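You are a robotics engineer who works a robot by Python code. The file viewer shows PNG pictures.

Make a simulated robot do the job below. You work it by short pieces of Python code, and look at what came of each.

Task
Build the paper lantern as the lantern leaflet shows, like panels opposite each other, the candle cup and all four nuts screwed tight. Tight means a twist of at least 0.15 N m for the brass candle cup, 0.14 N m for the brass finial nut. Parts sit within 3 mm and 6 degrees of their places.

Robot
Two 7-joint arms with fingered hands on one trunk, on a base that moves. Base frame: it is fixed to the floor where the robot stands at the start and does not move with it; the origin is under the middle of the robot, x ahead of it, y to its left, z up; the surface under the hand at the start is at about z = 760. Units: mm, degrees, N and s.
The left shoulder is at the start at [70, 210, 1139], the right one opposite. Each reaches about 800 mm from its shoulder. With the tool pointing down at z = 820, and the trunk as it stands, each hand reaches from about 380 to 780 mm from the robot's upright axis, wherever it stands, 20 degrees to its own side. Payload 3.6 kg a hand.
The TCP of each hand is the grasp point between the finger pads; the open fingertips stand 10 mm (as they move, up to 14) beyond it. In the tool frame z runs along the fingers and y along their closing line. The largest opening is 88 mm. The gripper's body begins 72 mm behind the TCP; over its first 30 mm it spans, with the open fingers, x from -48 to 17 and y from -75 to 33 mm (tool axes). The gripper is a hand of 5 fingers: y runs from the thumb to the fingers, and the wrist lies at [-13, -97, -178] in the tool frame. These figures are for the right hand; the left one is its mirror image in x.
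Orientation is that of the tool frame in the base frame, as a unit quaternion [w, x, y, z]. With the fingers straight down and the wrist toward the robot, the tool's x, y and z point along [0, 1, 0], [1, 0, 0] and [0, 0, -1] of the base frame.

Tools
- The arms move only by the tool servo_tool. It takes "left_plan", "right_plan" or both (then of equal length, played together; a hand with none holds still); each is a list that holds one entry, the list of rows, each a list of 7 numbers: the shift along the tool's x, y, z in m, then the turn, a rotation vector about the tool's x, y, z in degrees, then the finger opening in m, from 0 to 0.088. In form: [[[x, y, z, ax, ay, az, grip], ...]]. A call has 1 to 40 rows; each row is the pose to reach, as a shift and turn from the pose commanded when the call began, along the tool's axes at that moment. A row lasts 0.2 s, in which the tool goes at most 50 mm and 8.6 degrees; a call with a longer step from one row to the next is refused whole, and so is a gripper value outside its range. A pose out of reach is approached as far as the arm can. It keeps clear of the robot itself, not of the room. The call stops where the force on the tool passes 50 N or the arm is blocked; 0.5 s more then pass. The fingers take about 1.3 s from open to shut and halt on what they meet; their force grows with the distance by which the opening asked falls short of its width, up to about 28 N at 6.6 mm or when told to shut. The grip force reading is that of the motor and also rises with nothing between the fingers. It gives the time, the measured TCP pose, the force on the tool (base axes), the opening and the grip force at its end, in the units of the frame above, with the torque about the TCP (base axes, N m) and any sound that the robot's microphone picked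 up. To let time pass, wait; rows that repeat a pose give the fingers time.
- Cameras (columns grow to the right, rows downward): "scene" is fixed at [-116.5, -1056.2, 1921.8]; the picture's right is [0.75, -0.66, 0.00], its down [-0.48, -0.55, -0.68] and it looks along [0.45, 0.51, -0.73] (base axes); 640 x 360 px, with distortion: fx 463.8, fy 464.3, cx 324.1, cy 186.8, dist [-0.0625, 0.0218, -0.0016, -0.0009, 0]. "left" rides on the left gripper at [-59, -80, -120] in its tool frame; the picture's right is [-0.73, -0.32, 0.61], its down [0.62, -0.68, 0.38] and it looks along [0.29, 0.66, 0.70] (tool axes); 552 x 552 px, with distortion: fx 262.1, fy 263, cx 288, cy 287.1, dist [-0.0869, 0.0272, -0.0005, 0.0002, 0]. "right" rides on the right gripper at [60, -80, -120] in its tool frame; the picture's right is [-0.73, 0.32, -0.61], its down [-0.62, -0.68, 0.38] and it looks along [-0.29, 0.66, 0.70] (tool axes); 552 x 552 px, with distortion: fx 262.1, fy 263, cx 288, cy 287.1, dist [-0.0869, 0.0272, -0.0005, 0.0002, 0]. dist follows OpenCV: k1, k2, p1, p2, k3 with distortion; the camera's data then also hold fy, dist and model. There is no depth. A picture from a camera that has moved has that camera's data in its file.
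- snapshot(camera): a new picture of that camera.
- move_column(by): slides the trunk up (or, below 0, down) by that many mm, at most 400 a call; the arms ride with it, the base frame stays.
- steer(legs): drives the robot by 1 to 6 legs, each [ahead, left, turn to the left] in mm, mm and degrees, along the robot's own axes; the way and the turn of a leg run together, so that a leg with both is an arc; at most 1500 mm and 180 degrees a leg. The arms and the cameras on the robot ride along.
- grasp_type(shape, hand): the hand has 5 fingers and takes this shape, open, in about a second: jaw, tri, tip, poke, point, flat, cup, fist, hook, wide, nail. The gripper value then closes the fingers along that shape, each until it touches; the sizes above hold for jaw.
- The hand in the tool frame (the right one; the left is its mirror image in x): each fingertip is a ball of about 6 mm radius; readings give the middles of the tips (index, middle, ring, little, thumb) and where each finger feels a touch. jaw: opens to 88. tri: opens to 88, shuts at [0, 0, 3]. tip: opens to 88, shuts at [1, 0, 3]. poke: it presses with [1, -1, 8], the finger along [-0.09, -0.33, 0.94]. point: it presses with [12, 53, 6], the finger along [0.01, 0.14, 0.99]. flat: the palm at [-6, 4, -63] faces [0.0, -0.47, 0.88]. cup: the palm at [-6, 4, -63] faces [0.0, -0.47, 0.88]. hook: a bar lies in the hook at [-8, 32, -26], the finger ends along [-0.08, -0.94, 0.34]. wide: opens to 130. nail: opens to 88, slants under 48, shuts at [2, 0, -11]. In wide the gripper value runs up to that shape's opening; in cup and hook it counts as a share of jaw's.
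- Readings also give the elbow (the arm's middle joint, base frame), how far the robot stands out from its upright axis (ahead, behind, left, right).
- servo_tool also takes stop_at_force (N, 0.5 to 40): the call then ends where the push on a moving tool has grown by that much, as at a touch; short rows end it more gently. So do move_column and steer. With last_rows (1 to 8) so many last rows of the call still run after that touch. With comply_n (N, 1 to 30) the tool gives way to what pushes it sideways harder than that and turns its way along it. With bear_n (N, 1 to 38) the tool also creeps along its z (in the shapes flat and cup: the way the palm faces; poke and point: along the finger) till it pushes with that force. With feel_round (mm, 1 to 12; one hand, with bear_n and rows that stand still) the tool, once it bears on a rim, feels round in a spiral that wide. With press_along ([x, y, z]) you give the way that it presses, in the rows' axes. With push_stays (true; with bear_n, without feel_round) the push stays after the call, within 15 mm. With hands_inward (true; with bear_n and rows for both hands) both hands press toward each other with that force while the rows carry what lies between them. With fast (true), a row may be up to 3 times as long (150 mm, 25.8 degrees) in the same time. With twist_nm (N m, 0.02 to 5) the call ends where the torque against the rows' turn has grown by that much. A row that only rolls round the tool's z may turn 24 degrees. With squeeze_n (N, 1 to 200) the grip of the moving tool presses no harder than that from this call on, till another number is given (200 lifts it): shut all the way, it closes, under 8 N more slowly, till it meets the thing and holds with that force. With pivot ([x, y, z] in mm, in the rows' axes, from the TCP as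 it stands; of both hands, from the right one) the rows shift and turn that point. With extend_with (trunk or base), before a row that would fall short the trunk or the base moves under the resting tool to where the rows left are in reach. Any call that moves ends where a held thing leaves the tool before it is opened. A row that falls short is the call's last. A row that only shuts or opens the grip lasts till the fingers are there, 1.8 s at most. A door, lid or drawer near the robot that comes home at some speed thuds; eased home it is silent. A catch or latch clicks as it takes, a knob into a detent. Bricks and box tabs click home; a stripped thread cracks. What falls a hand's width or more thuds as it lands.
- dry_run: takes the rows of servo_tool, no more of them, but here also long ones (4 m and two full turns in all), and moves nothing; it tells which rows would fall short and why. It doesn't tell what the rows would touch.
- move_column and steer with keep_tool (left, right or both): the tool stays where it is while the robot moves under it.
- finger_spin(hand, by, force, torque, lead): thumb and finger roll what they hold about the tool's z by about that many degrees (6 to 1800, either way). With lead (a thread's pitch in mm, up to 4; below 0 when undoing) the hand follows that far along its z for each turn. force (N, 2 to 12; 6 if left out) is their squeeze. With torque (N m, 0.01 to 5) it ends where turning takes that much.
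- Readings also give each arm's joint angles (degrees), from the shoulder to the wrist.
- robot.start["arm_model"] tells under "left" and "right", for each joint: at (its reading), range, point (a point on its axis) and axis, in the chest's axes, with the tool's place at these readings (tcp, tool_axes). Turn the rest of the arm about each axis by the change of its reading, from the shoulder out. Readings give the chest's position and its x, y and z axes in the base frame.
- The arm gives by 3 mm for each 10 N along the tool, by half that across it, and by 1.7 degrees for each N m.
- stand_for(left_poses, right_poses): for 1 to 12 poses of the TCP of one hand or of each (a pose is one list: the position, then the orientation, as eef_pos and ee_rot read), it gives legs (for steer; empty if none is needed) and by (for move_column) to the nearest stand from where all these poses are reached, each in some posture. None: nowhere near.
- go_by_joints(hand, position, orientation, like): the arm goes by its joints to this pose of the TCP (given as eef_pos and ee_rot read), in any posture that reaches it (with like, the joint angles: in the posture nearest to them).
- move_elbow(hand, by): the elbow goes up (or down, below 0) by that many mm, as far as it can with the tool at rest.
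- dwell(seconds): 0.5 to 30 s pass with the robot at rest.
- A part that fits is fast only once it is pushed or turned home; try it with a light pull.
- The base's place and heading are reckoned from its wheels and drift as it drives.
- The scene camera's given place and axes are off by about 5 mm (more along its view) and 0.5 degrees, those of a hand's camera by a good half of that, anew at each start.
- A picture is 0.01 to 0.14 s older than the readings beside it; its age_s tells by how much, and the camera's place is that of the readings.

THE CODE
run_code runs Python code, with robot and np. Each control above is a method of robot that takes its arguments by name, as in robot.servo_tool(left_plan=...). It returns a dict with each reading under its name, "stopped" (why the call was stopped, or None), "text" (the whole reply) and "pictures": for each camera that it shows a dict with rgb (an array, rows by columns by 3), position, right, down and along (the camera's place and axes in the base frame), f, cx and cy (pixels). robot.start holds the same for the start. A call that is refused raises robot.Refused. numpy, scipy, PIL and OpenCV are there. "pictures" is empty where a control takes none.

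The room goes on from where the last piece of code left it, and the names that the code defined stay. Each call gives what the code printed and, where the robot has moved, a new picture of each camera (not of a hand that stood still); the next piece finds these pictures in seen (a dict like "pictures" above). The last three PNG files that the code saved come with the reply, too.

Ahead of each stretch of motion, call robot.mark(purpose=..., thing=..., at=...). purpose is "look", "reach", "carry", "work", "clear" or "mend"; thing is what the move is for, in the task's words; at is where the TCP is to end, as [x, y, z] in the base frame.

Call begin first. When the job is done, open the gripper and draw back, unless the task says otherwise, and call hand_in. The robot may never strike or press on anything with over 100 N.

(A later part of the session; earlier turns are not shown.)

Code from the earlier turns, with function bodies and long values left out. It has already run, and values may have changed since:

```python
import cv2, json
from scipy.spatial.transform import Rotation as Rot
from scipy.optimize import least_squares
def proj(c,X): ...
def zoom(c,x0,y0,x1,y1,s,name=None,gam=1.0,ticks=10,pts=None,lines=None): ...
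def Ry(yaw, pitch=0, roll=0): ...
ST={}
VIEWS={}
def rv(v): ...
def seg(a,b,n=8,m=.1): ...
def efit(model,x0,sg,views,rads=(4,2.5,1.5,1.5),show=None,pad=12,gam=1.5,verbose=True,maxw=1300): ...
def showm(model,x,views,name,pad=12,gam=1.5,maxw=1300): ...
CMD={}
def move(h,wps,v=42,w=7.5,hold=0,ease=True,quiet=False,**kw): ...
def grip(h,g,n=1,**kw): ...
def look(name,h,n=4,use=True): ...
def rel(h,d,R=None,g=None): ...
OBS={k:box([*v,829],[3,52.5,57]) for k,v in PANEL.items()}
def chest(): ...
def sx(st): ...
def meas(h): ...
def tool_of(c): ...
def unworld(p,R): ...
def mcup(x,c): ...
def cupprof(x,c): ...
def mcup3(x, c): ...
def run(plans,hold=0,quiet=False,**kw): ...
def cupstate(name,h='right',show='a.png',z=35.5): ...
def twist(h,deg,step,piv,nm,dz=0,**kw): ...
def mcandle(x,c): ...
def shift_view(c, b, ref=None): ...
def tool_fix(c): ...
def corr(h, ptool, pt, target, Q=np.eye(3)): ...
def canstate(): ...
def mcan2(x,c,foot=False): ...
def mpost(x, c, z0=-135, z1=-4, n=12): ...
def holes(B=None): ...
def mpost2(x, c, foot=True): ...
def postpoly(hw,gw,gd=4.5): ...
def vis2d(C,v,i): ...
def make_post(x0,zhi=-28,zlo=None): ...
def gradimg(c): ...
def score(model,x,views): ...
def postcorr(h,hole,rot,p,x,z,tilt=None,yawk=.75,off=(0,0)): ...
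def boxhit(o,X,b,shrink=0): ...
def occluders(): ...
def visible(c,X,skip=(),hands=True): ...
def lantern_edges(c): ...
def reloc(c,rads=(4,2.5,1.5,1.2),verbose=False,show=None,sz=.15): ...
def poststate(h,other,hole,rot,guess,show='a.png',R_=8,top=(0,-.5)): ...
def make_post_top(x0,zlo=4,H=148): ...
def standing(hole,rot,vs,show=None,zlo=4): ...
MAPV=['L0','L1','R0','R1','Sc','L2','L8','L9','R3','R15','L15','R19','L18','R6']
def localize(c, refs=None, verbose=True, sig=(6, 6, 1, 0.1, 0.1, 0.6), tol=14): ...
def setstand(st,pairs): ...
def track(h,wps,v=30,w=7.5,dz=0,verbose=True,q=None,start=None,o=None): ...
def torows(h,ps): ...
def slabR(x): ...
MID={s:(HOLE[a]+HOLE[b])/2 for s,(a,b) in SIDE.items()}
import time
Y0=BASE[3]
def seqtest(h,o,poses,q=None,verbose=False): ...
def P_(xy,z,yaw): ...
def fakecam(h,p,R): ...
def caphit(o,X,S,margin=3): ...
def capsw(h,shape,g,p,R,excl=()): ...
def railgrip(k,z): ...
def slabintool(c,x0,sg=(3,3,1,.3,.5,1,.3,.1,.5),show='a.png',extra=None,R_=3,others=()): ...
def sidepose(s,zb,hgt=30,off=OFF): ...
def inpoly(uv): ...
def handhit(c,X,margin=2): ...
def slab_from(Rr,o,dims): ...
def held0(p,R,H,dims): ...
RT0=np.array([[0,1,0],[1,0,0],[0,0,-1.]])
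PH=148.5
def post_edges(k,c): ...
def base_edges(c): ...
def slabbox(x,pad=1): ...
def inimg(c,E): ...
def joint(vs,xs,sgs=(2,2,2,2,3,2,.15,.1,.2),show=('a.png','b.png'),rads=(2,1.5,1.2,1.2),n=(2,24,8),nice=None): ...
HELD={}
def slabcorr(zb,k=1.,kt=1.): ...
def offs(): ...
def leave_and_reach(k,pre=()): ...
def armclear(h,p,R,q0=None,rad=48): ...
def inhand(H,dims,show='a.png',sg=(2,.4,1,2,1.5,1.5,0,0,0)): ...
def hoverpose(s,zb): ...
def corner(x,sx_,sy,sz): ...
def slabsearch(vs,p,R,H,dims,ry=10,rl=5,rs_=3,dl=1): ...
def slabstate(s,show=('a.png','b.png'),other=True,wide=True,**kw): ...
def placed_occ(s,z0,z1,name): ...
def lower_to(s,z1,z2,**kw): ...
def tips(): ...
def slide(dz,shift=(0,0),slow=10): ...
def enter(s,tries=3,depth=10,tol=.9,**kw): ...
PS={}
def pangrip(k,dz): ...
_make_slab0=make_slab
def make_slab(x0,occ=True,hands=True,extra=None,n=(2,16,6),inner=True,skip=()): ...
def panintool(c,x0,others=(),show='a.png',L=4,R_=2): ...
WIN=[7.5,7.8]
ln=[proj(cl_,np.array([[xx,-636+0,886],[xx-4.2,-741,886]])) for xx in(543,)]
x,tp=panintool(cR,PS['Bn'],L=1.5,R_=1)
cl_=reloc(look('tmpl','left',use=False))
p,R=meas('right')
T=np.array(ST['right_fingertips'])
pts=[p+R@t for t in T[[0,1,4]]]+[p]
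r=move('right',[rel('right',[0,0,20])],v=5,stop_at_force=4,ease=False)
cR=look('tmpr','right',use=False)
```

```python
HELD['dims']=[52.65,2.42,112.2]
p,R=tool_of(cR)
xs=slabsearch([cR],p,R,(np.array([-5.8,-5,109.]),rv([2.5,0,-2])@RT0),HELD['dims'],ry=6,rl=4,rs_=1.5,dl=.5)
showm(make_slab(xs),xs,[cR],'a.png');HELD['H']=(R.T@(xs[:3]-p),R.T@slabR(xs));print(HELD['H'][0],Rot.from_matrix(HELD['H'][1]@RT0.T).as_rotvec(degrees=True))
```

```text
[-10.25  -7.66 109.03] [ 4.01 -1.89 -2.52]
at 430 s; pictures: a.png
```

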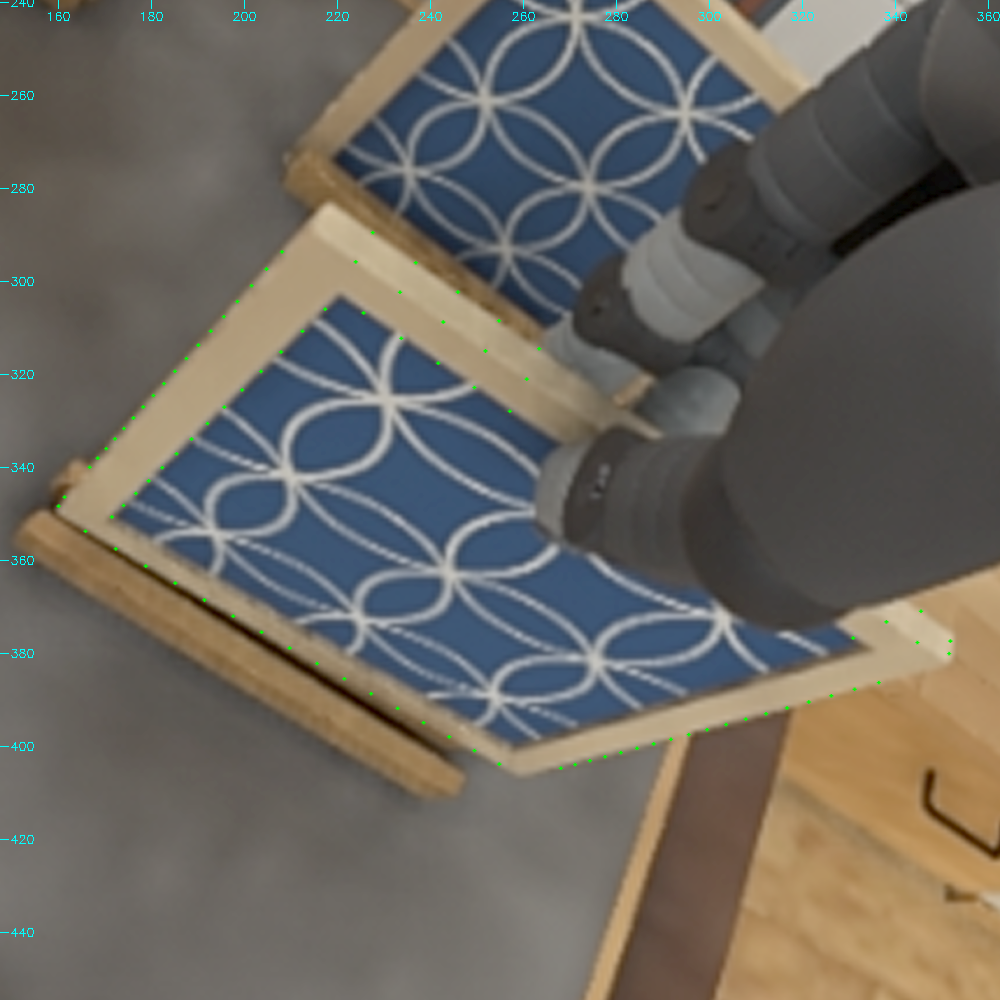

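```python
OBS.pop('Bn')
pT,RT=hoverpose('right',PH+28)
p0=CMD['right'][0]
wr=[(p0+[-4,5,105],Ry(Y0+25)),(np.array([515,-590,1080.]),Ry(Y0+60,2)),(np.array([495,-470,1104.]),RT),(pT+[0,-10,6],RT),(pT,RT)]
print(track('right',wr,verbose=False),pT)
r=move('right',wr,v=30,w=6);print(ST['right_fingertips'])
xs=slabstate('right',ry=6,rl=4,rs_=2.25,dl=.6)
```

```text
(np.float64(0.0), np.float64(12.5), array([ 80,  44, -82,  95, 114, -63, -49])) [ 488.22 -395.76 1094.79]
t 434.8 stopped: None {}
right pos [ 490.08 -395.79 1095.32] dcmd [ 1.85 -0.03  0.54] drot [-0.14  0.02 -0.02] F [-0.7, -0.3, 0.1] M [0.02, 0.01, 0.0] w 0.0 gf 7.8 
   q [86.4, 44.4, -91.4, 95.7, 119.1, -58.8, -51.2] elbow [261.6, -689.4, 1286.4]
  | right_touch: [[7.2, 0.1, 2.3], [-7.8, 1.1, 3.8], -, -, [0.1, -3.9, 2.8]]
  | right joints allow a turn about the tool's z of: [190.0, -50.0]
[[8.0, 4.2, 3.6], [-7.7, 5.1, 3.5], [-20.5, -3.4, -54.8], [-30.5, -3.8, -59.5], [0.0, -8.4, 2.4]]
right: lateral 0.45 along 1.03 height over tops 28.4 | yaw -5.53 lean -1.07 slope 1.94 | dims [ 52.58   2.42 112.17] in tool [ -6.56  -7.63 107.87] [ 2.82 -0.33  3.29] tops [-0.   0.5  0.1  0.2 -0.  -0.   0.4 -0.1]
at 435 s; pictures: scene, right, a.png, b.png
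```

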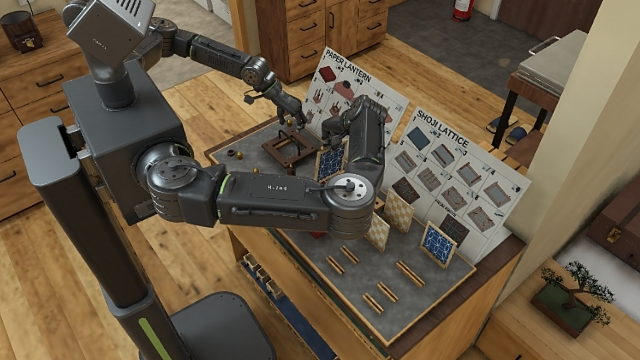

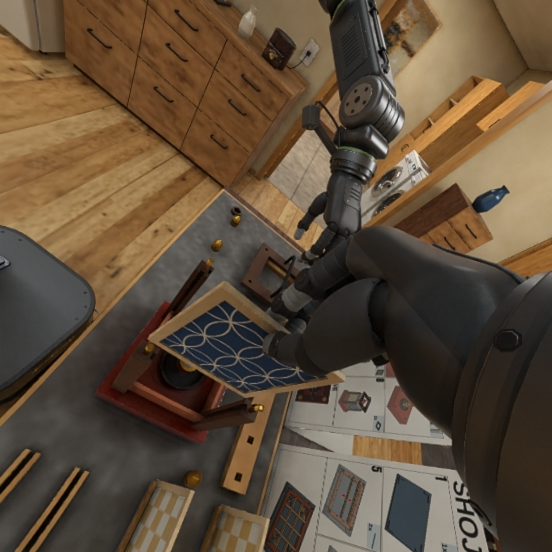

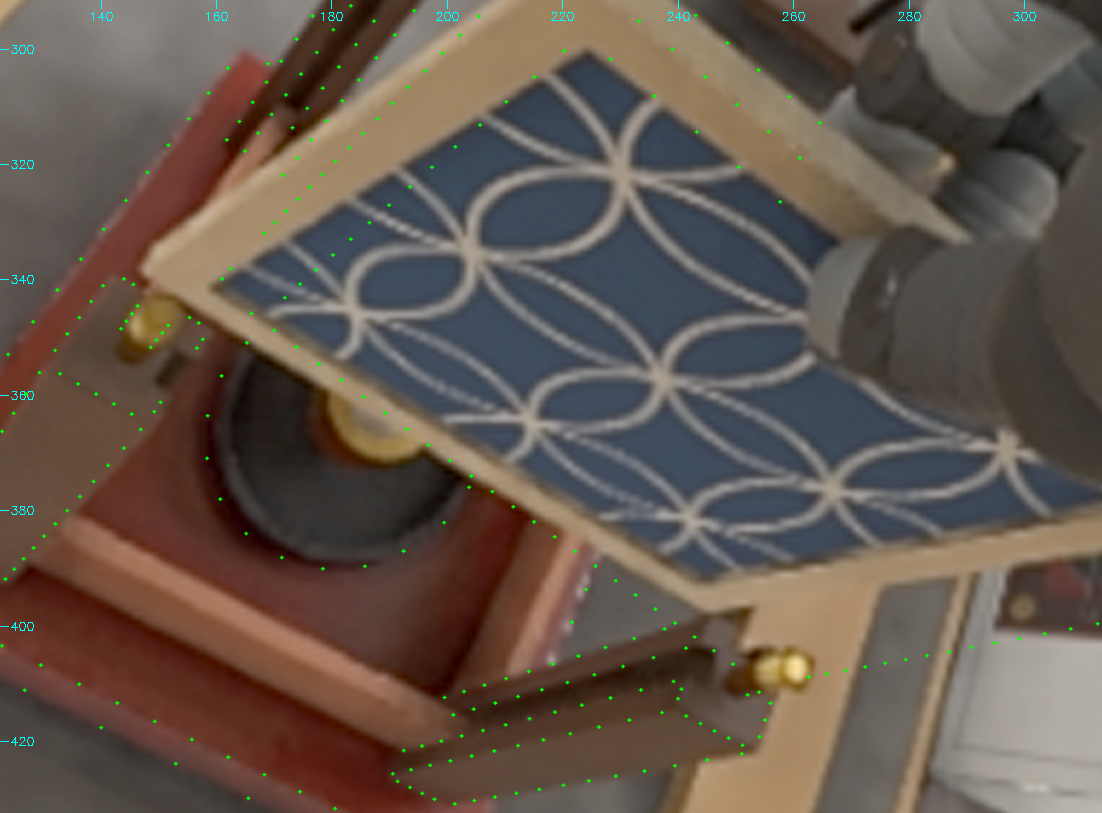

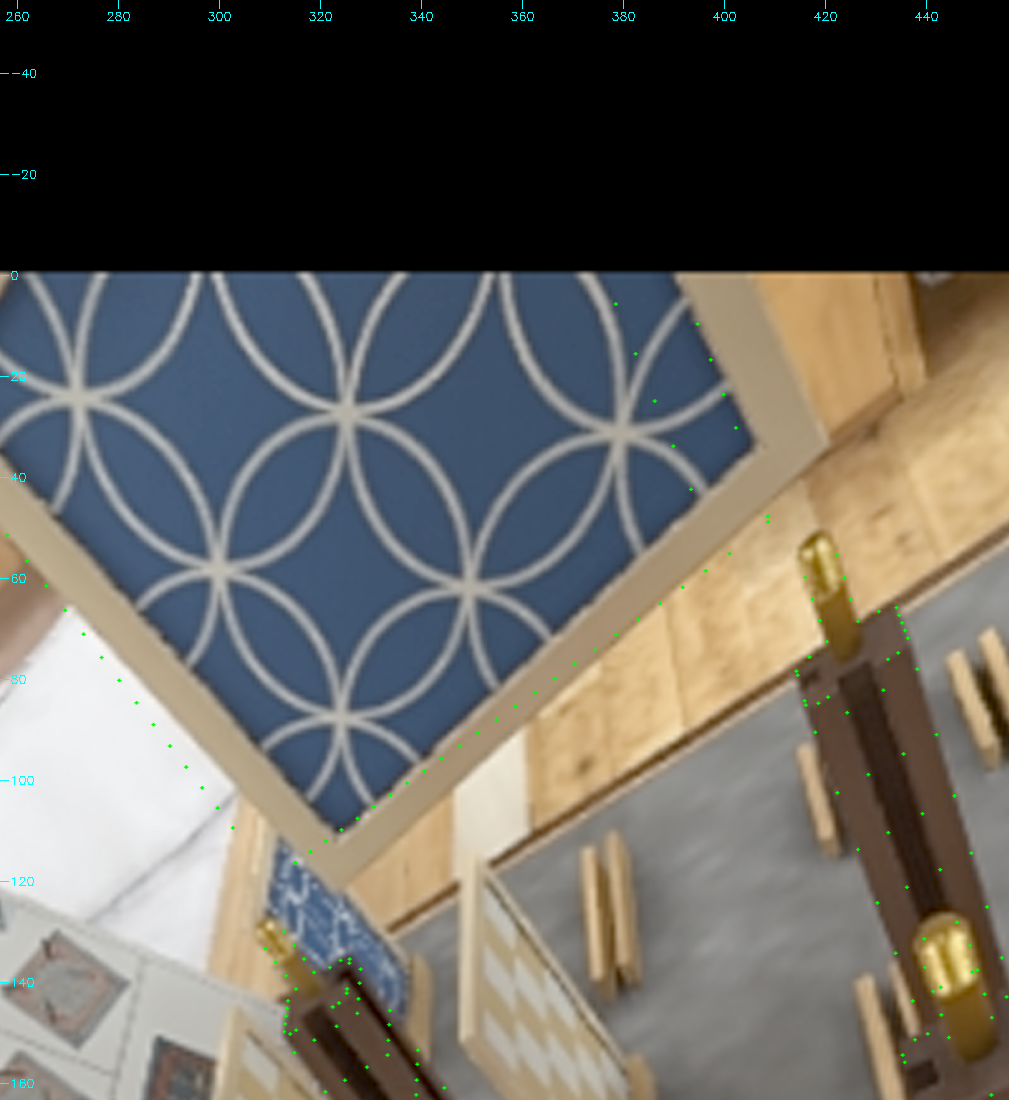

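```python
def slabsearch(vs,p,R,H,dims,ry=10,rl=6,rs_=10,dl=None,ret=3):
    x0=held0(p,R,H,dims);piv=np.array([0,0,3.]);big=dims[2]>60;st=.5 if big else 1.25
    m=make_slab(x0,n=(2,16,8));G=np.array(np.meshgrid(np.arange(-rl,rl+.01,st),np.arange(-rs_,rs_+.01,st),np.arange(-ry,ry+.01,1.25),indexing='ij')).reshape(3,-1).T
    Qs=Rot.from_rotvec(G,degrees=True).as_matrix();S=np.zeros(len(G))
    for c in vs:
        E=m(x0,c)
        if len(E)>70: E=E[np.linspace(0,len(E)-1,70).astype(int)]
        L=(E[:,:3]-p)@R-piv;D=E[:,3:]@R;gx,gy=[cv2.GaussianBlur(g.astype(np.float32),(0,0),.6) for g in gradimg(c)]
        for i in range(0,len(G),4000):
            Q=R@Qs[i:i+4000];X=np.einsum('gij,nj->gni',Q,L)+p+R@piv;T=np.einsum('gij,nj->gni',Q,D)
            u=proj(c,X);t=proj(c,X+.2*T)-u;t/=np.linalg.norm(t,axis=2,keepdims=True)+1e-9;u=u.astype(np.float32)
            a=cv2.remap(gx,u[...,0],u[...,1],cv2.INTER_LINEAR);b=cv2.remap(gy,u[...,0],u[...,1],cv2.INTER_LINEAR)
            nn=np.linalg.norm(-a*t[...,1:2]+b*t[...,0:1],axis=2);tt=np.linalg.norm(a*t[...,0:1]+b*t[...,1:2],axis=2)
            S[i:i+4000]+=np.sqrt(np.maximum(nn-tt,0)).mean(1)
    F=[];used=[]
    for i in np.argsort(-S)[:400]:
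        if any(np.abs(G[i]-g).max()<1.3 for g in used): continue
        used.append(G[i]);x=held0(p,R,(piv+Qs[i]@(H[0]-piv),Qs[i]@H[1]),dims);mm=make_slab(x,n=(2,24,8))
        x=efit(mm,x,(2,2,1,1.5,2,1.5,0,0,0),vs,rads=(3,2,1.3),verbose=False);F.append((score(mm,x,vs),x))
        if len(F)>=5:break
    F.sort(key=lambda a:-a[0]);print('scores',[round(f[0],2) for f in F]);return F[0][1]
HELD['H']=(np.array([-10.25,-7.66,109.03]),rv([4,-1.9,-2.5])@RT0)
t0=time.time();xs=slabstate('right',ry=7.5,rl=7,rs_=12);print(time.time()-t0)
```

```text
scores [np.float64(5.23), np.float64(5.21), np.float64(4.78), np.float64(4.6), np.float64(4.54)]
right: lateral 2.13 along 11.96 height over tops 25.9 | yaw 1.13 lean -0.31 slope 7.40 | dims [ 52.32   2.45 112.49] in tool [  3.86  -6.69 110.05] [ 3.74  5.56 -3.55] tops [-0.   0.3  0.2 -0.2  0.2  0.   0.5 -0. ]
12.624481201171875
at 435 s; pictures: a.png, b.png
```

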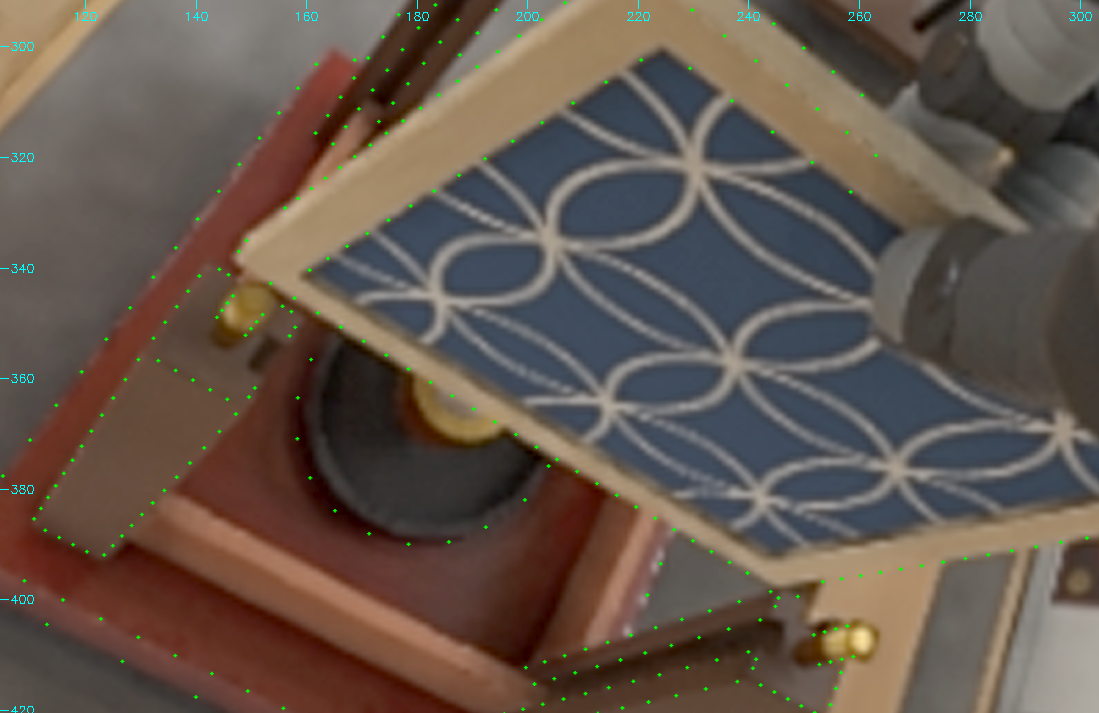

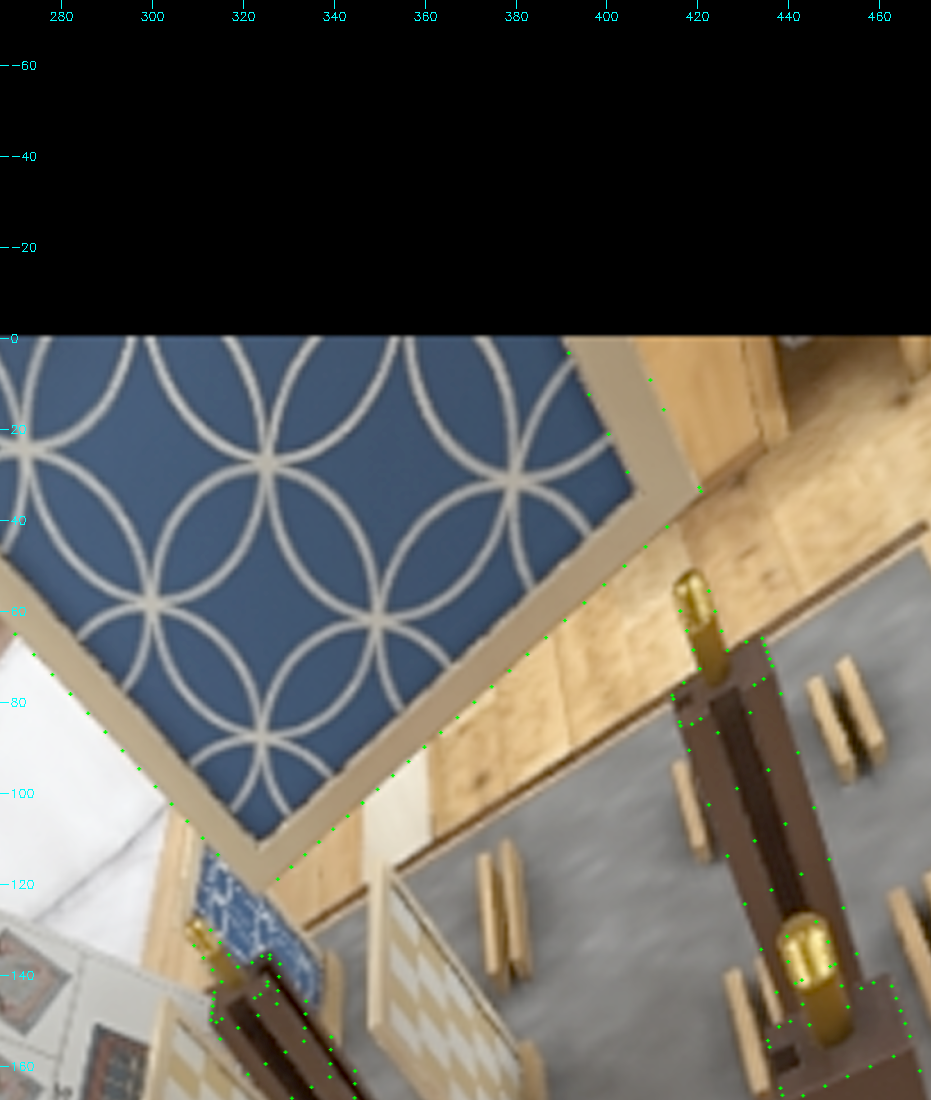

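```python
def make_slab(x0,occ=True,hands=True,extra=None,n=(2,16,6),inner=True,skip=()):
    if x0[8]<60: return _make_slab0(x0,occ,hands,extra,n,inner,skip)
    m0=_make_slab0(x0,occ,hands,extra,(n[0],n[1],18),inner,skip);cache={}
    def win(x,v):
        Rr=slabR(x);o=x[:3];s=np.sign(v[0]);wt,ws,wp=x[9:12] if len(x)==12 else WIN;P=lambda a,y,z:o+Rr@[s*a,y,z];E=[];hl=x[6]-ws
        if abs(v[0])>.25*np.linalg.norm(v):
            a=x[7] if v[2]>x0[8]-7 else wp;E.append(seg(P(a,-hl,x[8]-wt),P(a,hl,x[8]-wt),16,.04))
            E.append(seg(P(wp,-hl,wt),P(wp,hl,wt),16,.04))
            for t in(-1,1):
                a=x[7] if t*v[1]>x0[6]-8 else wp;E.append(seg(P(a,t*hl,wt),P(a,t*hl,x[8]-wt),14,.04))
        return np.vstack(E) if E else np.zeros((0,6))
    def m(x,c):
        k=id(c)
        if k not in cache:
            v=slabR(x0).T@(c['position']-x0[:3]);E0=win(x0,v);ms=np.ones(len(E0),bool)
            if len(E0):
                if occ: ms&=visible(c,E0[:,:3],skip,hands)
                for b in (extra or []): ms&=~boxhit(c['position'],E0[:,:3],b)
                uv=proj(c,E0[:,:3]);ms&=(uv>3).all(1)&(uv<548).all(1)
            cache[k]=(v,ms)
        v,ms=cache[k];return np.vstack([m0(x,c),win(x,v)[ms]])
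    return m
WIN=[7.5,7.8,1.0];vs=HELD['vs']
x0=np.r_[xs,WIN];x0[1]-=1.2;x0[2]+=.8
m=make_slab(x0,n=(2,24,8));x=efit(m,x0,(2,2,2,1,1,1,.3,.1,1,1,1,1),vs,rads=(2.5,1.5,1.2),show='a.png')
```

```text
fit [ 483.16 -393.23  984.29    1.34    7.23   89.34   52.43    2.38  110.56    8.5     7.77    2.33] sd [0.08 0.08 0.09 0.08 0.07 0.08 0.06 0.08 0.31 0.12 0.09 0.11] med res 0.13 n 189 / 219
at 435 s; pictures: a.png
```

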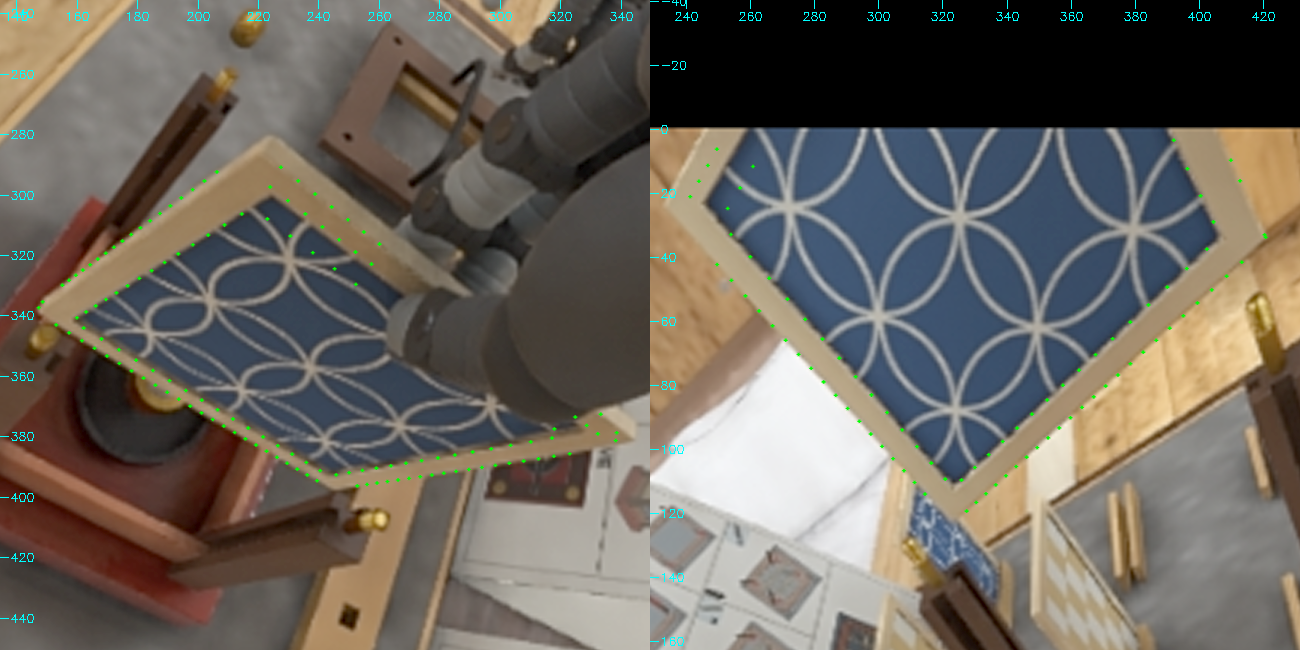

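```python
best_=None
for Hh in(113,114.5,116,117.5):
    x0=x.copy();x0[8]=Hh;x0[9:]=8,7.8,1.5
    m=make_slab(x0,n=(2,24,8));y=efit(m,x0,(2,2,2,1,1,1,.3,.1,1,1,1,1),vs,rads=(2.5,1.5,1.2));s_=score(m,y,vs);print(s_)
    if best_ is None or s_>best_[0]: best_=(s_,y,m)
showm(best_[2],best_[1],vs,'a.png')
```

```text
fit [ 483.14 -393.28  984.28    1.33    7.24   89.31   52.44    2.31  113.94    8.44    7.82    2.27] sd [0.08 0.09 0.09 0.08 0.07 0.08 0.07 0.09 0.16 0.12 0.09 0.12] med res 0.13 n 182 / 217
5.796369993912991
fit [ 483.15 -393.3   984.31    1.13    7.3    89.19   52.39    2.33  115.87    8.44    7.8     2.31] sd [0.08 0.07 0.08 0.06 0.06 0.07 0.06 0.06 0.2  0.11 0.08 0.1 ] med res 0.14 n 208 / 215
6.20318907730409
fit [ 483.15 -393.32  984.27    1.15    7.29   89.21   52.42    2.3   116.05    8.48    7.81    2.29] sd [0.08 0.07 0.08 0.06 0.06 0.07 0.06 0.06 0.21 0.11 0.08 0.1 ] med res 0.13 n 207 / 214
6.20474638359331
fit [ 483.17 -393.36  984.2     1.2     7.26   89.25   52.47    2.23  116.45    8.51    7.83    2.22] sd [0.08 0.07 0.09 0.08 0.07 0.08 0.06 0.07 0.29 0.12 0.09 0.1 ] med res 0.13 n 201 / 212
6.186040327631684
at 435 s; pictures: a.png
```

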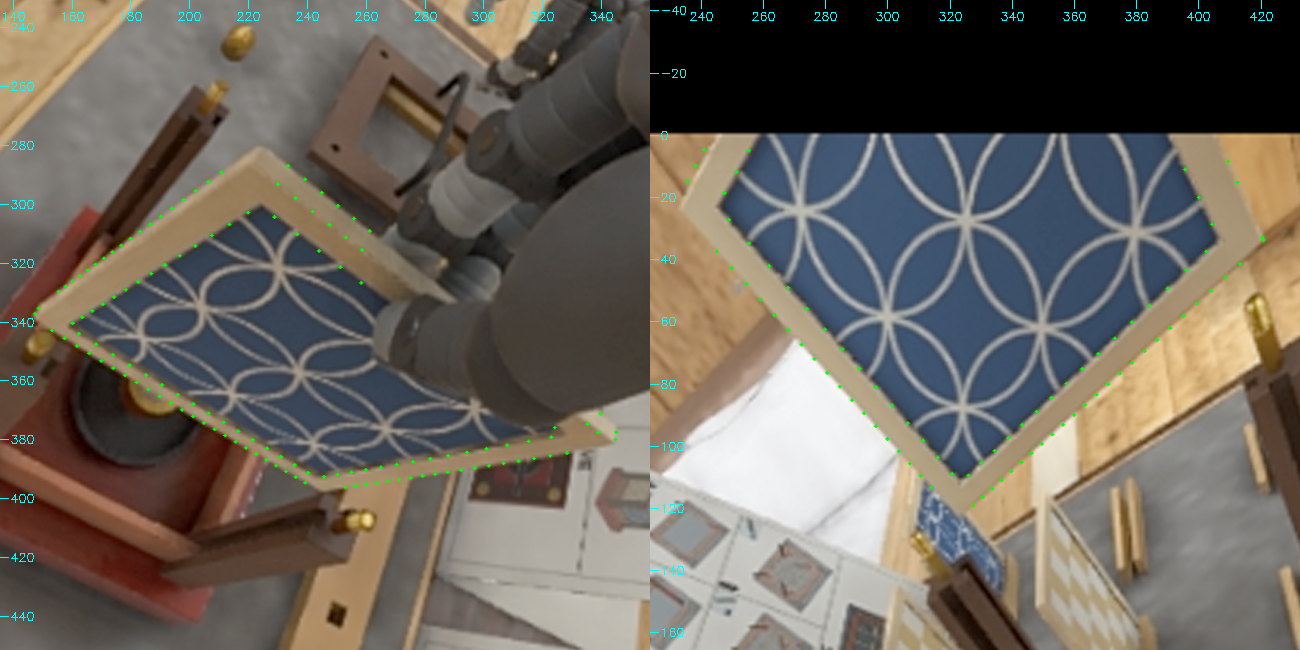

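```python
y=best_[1];WIN=[8.4,7.8,2.2];HELD['dims']=[52.45,2.35,115.9];p,R=tool_fix(vs[0]);HELD['H']=(R.T@(y[:3]-p),R.T@slabR(y))
xs=slabstate('right',wide=False,show=None)
t=slabcorr(PH+25);print(t[0]-CMD['right'][0])
r=move('right',[t],v=2.5,w=1.6,ease=False,stop_at_force=2.5,squeeze_n=18);print(ST['right_fingertips'])
xs=slabstate('right',ry=5,rl=4,rs_=9)
```

```text
right: lateral 2.20 along 11.92 height over tops 25.7 | yaw 1.62 lean -1.00 slope 7.25 | dims [ 52.34   2.21 115.76] in tool [  4.03  -6.64 110.8 ] [ 2.97  5.36 -3.83] tops [-0.   0.4  0.1 -0.1  0.1  0.   0.5 -0.1]
[-2.17 -0.   -0.63]
t 436.5 stopped: None {}
right pos [ 487.58 -398.   1092.02] dcmd [ 1.53 -2.23 -2.13] drot [-0.1   0.01  0.02] F [-0.4, 0.6, -0.6] M [0.0, 0.01, -0.02] w 0.0 gf 18.0 
   q [87.0, 48.0, -92.5, 103.3, 111.2, -51.8, -47.3] elbow [247.4, -700.6, 1290.8]
  | right_touch: [[9.1, 1.6, 0.9], [-7.3, -2.5, 1.7], -, -, [4.3, -2.1, 1.2]]
  | right joints allow a turn about the tool's z of: [210.0, -80.0]
[[8.0, 4.2, 3.6], [-7.1, 0.7, 2.3], [-20.5, -3.4, -54.8], [-30.7, -4.8, -59.0], [5.5, -4.8, 1.3]]
scores [np.float64(3.49), np.float64(3.36), np.float64(3.33), np.float64(3.27), np.float64(3.18)]
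right: lateral 1.79 along -5.02 height over tops 24.4 | yaw -4.75 lean -1.38 slope -2.49 | dims [ 52.46   2.34 115.9 ] in tool [ -2.02  -4.27 110.98] [1.68 2.74 0.76] tops [-0.   0.4  0.3  0.3 -0.2 -0.1  0.1  0.2]
at 437 s; pictures: scene, right, a.png, b.png
```

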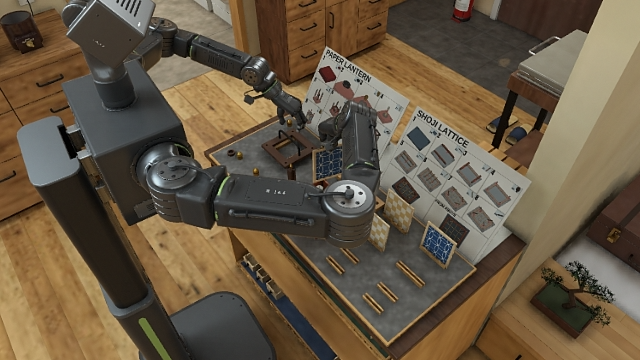

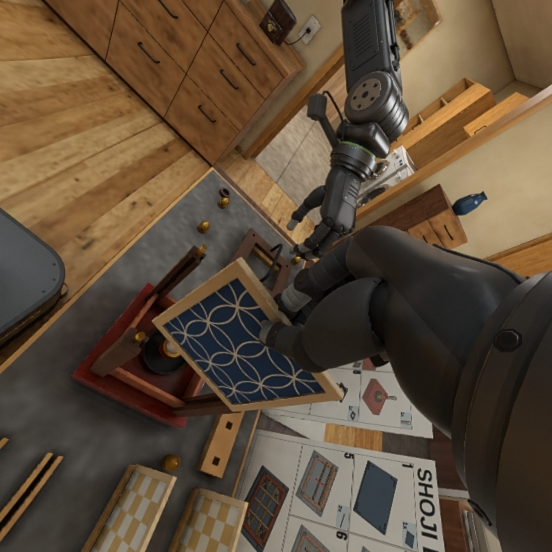

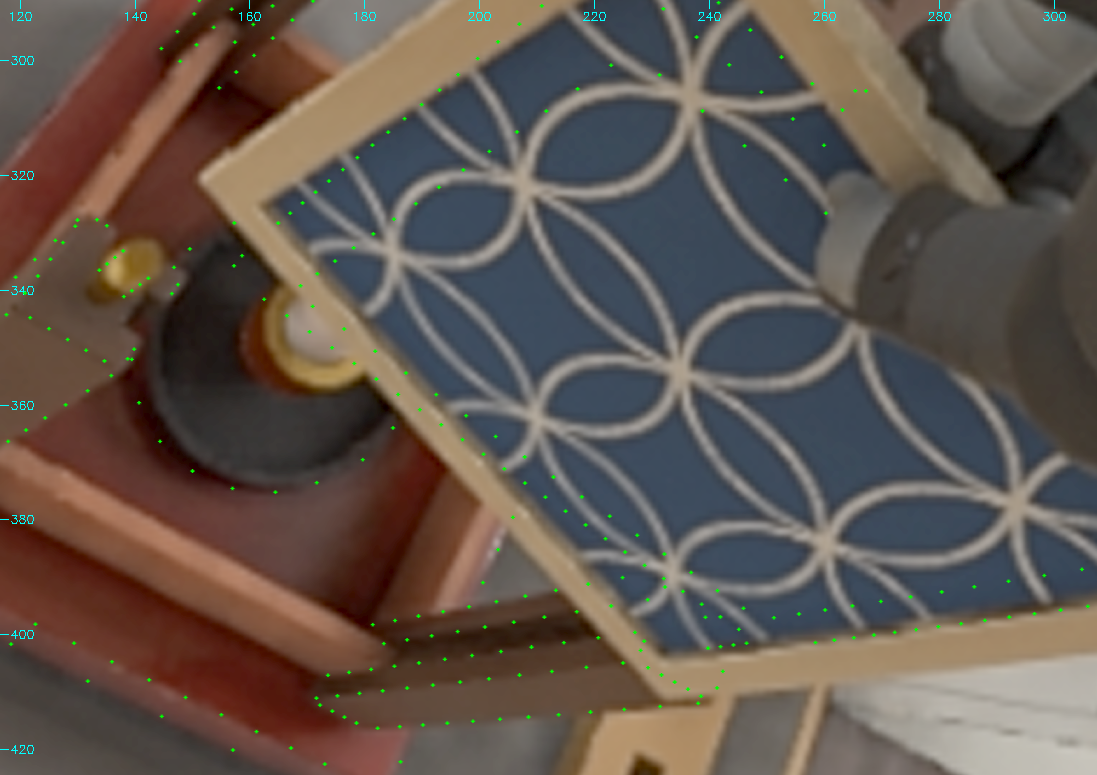

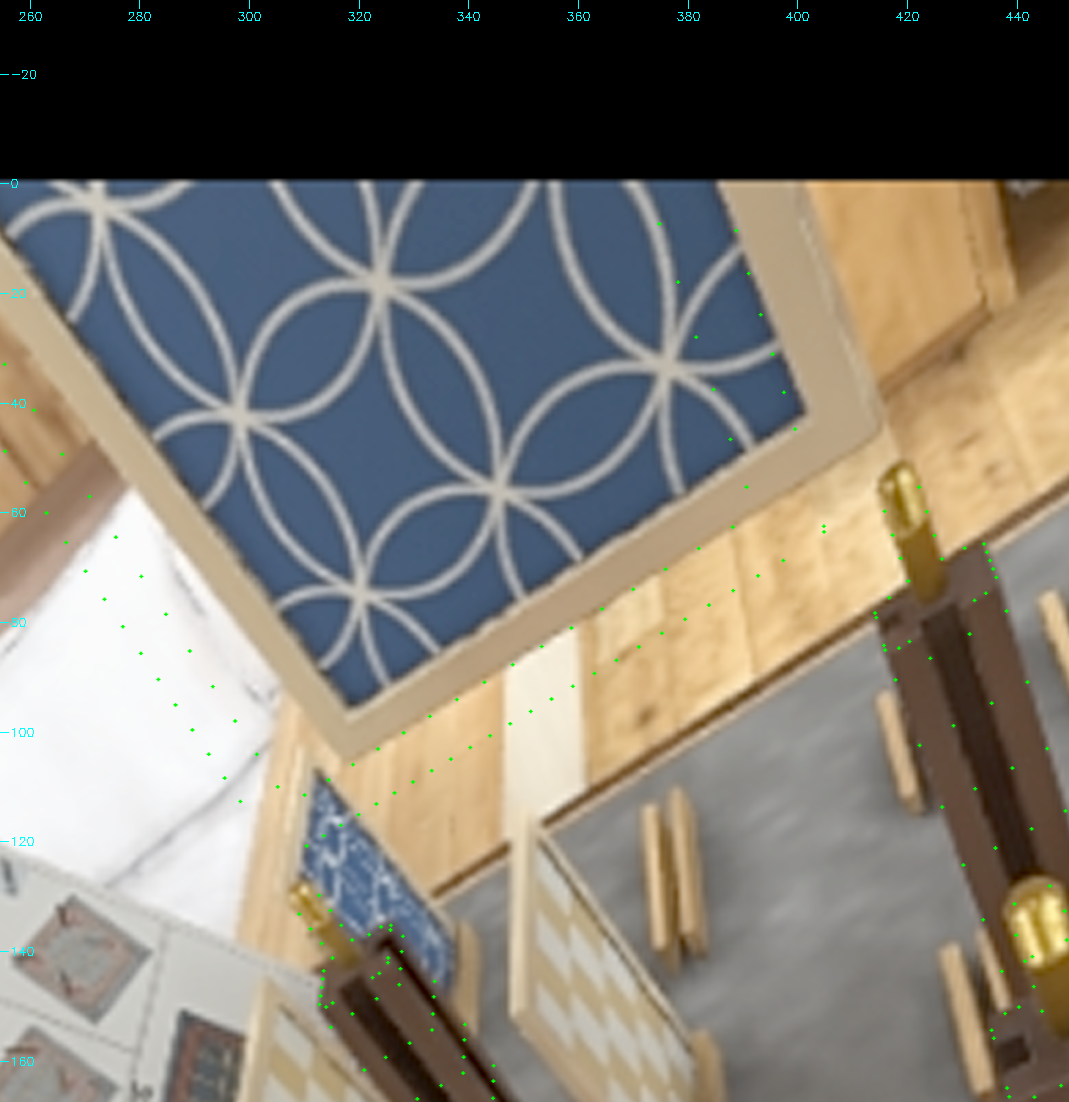

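```python
vs=HELD['vs']
ob=[(vs[0],(-1,1,0),(151,320.5)),(vs[0],(-1,-1,0),(232.5,412)),(vs[0],(-1,1,1),(237,262)),(vs[0],(-1,-1,1),(338,401)),(vs[1],(1,1,0),(414,45.5)),(vs[1],(1,-1,0),(318,105.5))]
s=least_squares(lambda y:np.concatenate([proj(c,corner(np.r_[y,HELD['dims']],*k))-uv for c,k,uv in ob]),xs[:6]);print(s.x,s.fun.round(1))
x1=np.r_[s.x,HELD['dims']];p,R=tool_fix(vs[0]);HELD['H']=(R.T@(x1[:3]-p),R.T@slabR(x1))
xs=slabstate('right',ry=2.5,rl=2,rs_=2);print(ST['right_fingertips'],ST['time_s'])
```

```text
[ 486.1  -399.53  987.43   -0.61    2.47   71.26] [-0.6  0.1 -1.4 -0.1 -0.7 -1.1  3.9  1.4  1.9  1.2  0.4  1.9]
scores [np.float64(6.0), np.float64(5.99), np.float64(5.98), np.float64(5.91), np.float64(5.11)]
right: lateral -3.47 along 8.62 height over tops 29.9 | yaw -16.09 lean 1.30 slope 1.68 | dims [ 52.34   2.21 115.69] in tool [ 10.73 -10.09 104.11] [ 5.41  6.73 12.19] tops [-0.1  0.4  0.3  0.3 -0.1 -0.1  0.1 -0. ]
[[8.0, 4.2, 3.6], [-7.1, 0.7, 2.3], [-20.5, -3.4, -54.8], [-30.7, -4.8, -59.0], [5.5, -4.8, 1.3]] 436.5
at 437 s; pictures: a.png, b.png
```

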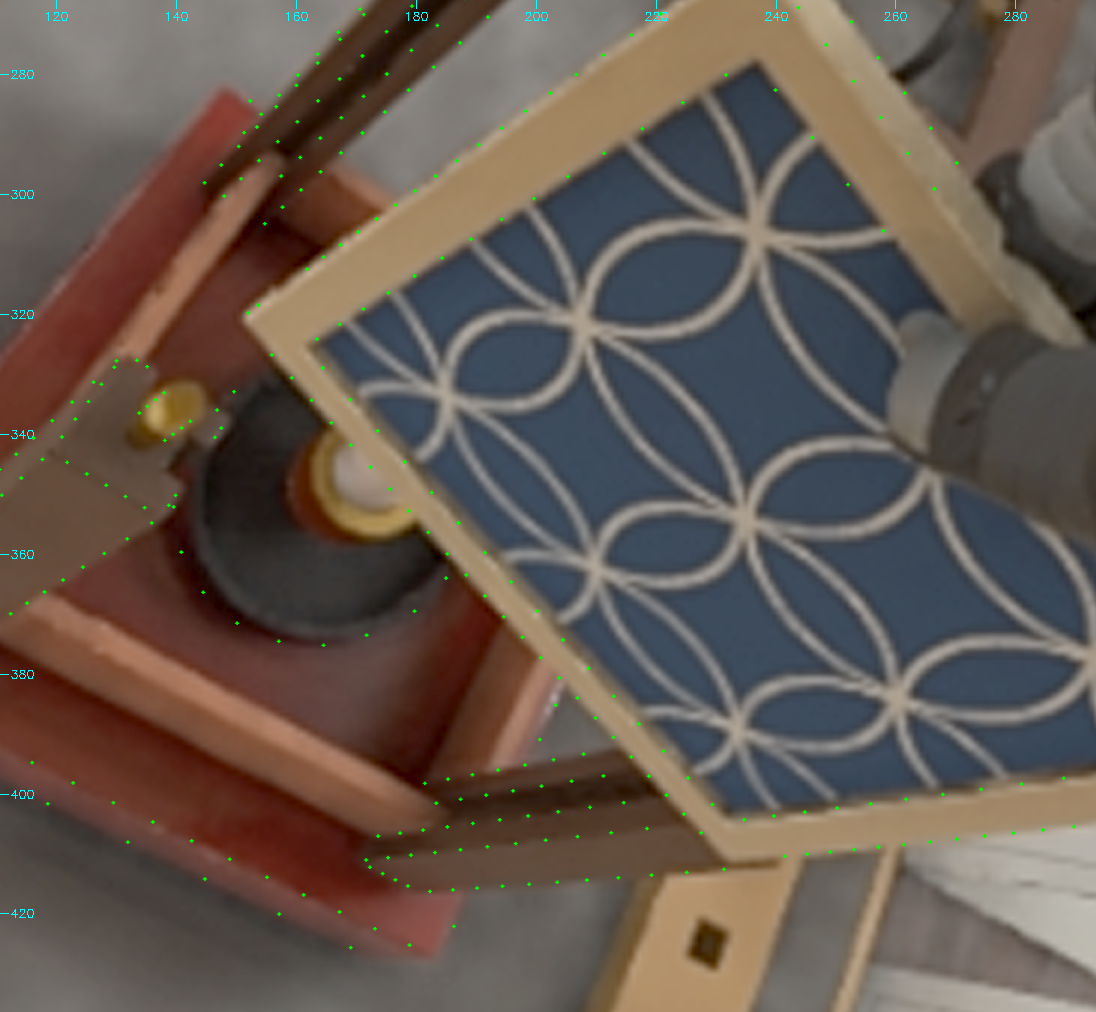

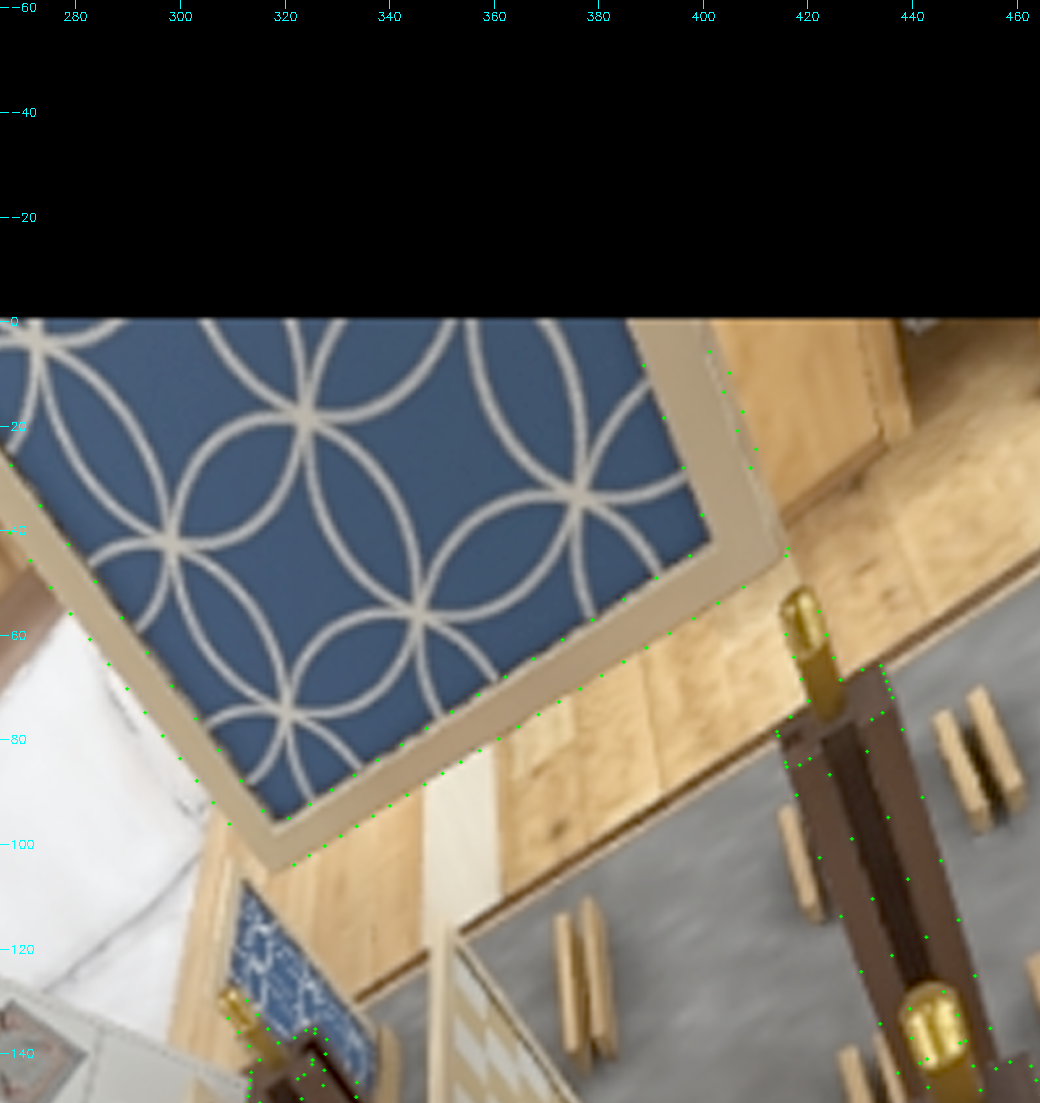

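```python
t=slabcorr(PH+25);print(t[0]-CMD['right'][0]);print(track('right',[t],verbose=False))
r=move('right',[t],v=2.5,w=2.7,ease=False,stop_at_force=2.5);print(ST['right_fingertips'])
xs=slabstate('right',ry=7.5,rl=4,rs_=4)
```

```text
[ 4.35  0.16 -4.86]
(np.float64(0.0), np.float64(16.2), array([ 78,  44, -81,  95, 116, -65, -68]))
t 438.5 stopped: None {}
right pos [ 490.68 -394.79 1089.32] dcmd [0.27 0.81 0.03] drot [-0.36 -0.07 -0.31] F [0.4, 1.0, 0.3] M [0.02, -0.02, -0.01] w 0.0 gf 18.1 
   q [85.6, 44.5, -90.9, 95.6, 121.1, -60.2, -69.3] elbow [261.9, -687.7, 1279.2]
  | right_touch: [[5.1, -4.2, -1.7], [-9.0, 1.7, 3.0], -, -, [-4.6, -1.6, 1.5]]
  | right joints allow a turn about the tool's z of: [230.0, -70.0]
[[6.2, -0.3, 2.2], [-7.0, 4.4, 3.9], [-20.5, -3.4, -54.8], [-30.7, -4.8, -59.0], [-6.8, -4.0, 0.2]]
scores [np.float64(3.3), np.float64(3.25), np.float64(3.24), np.float64(3.23), np.float64(3.22)]
right: lateral 2.23 along 5.15 height over tops 25.0 | yaw 1.40 lean -1.74 slope 3.24 | dims [ 52.56   2.3  115.7 ] in tool [ 14.34  -6.75 104.14] [ 3.07 10.   10.85] tops [-0.1  0.5  0.4  0.6 -0.2  0.   0.3  0. ]
at 438 s; pictures: scene, right, a.png, b.png
```

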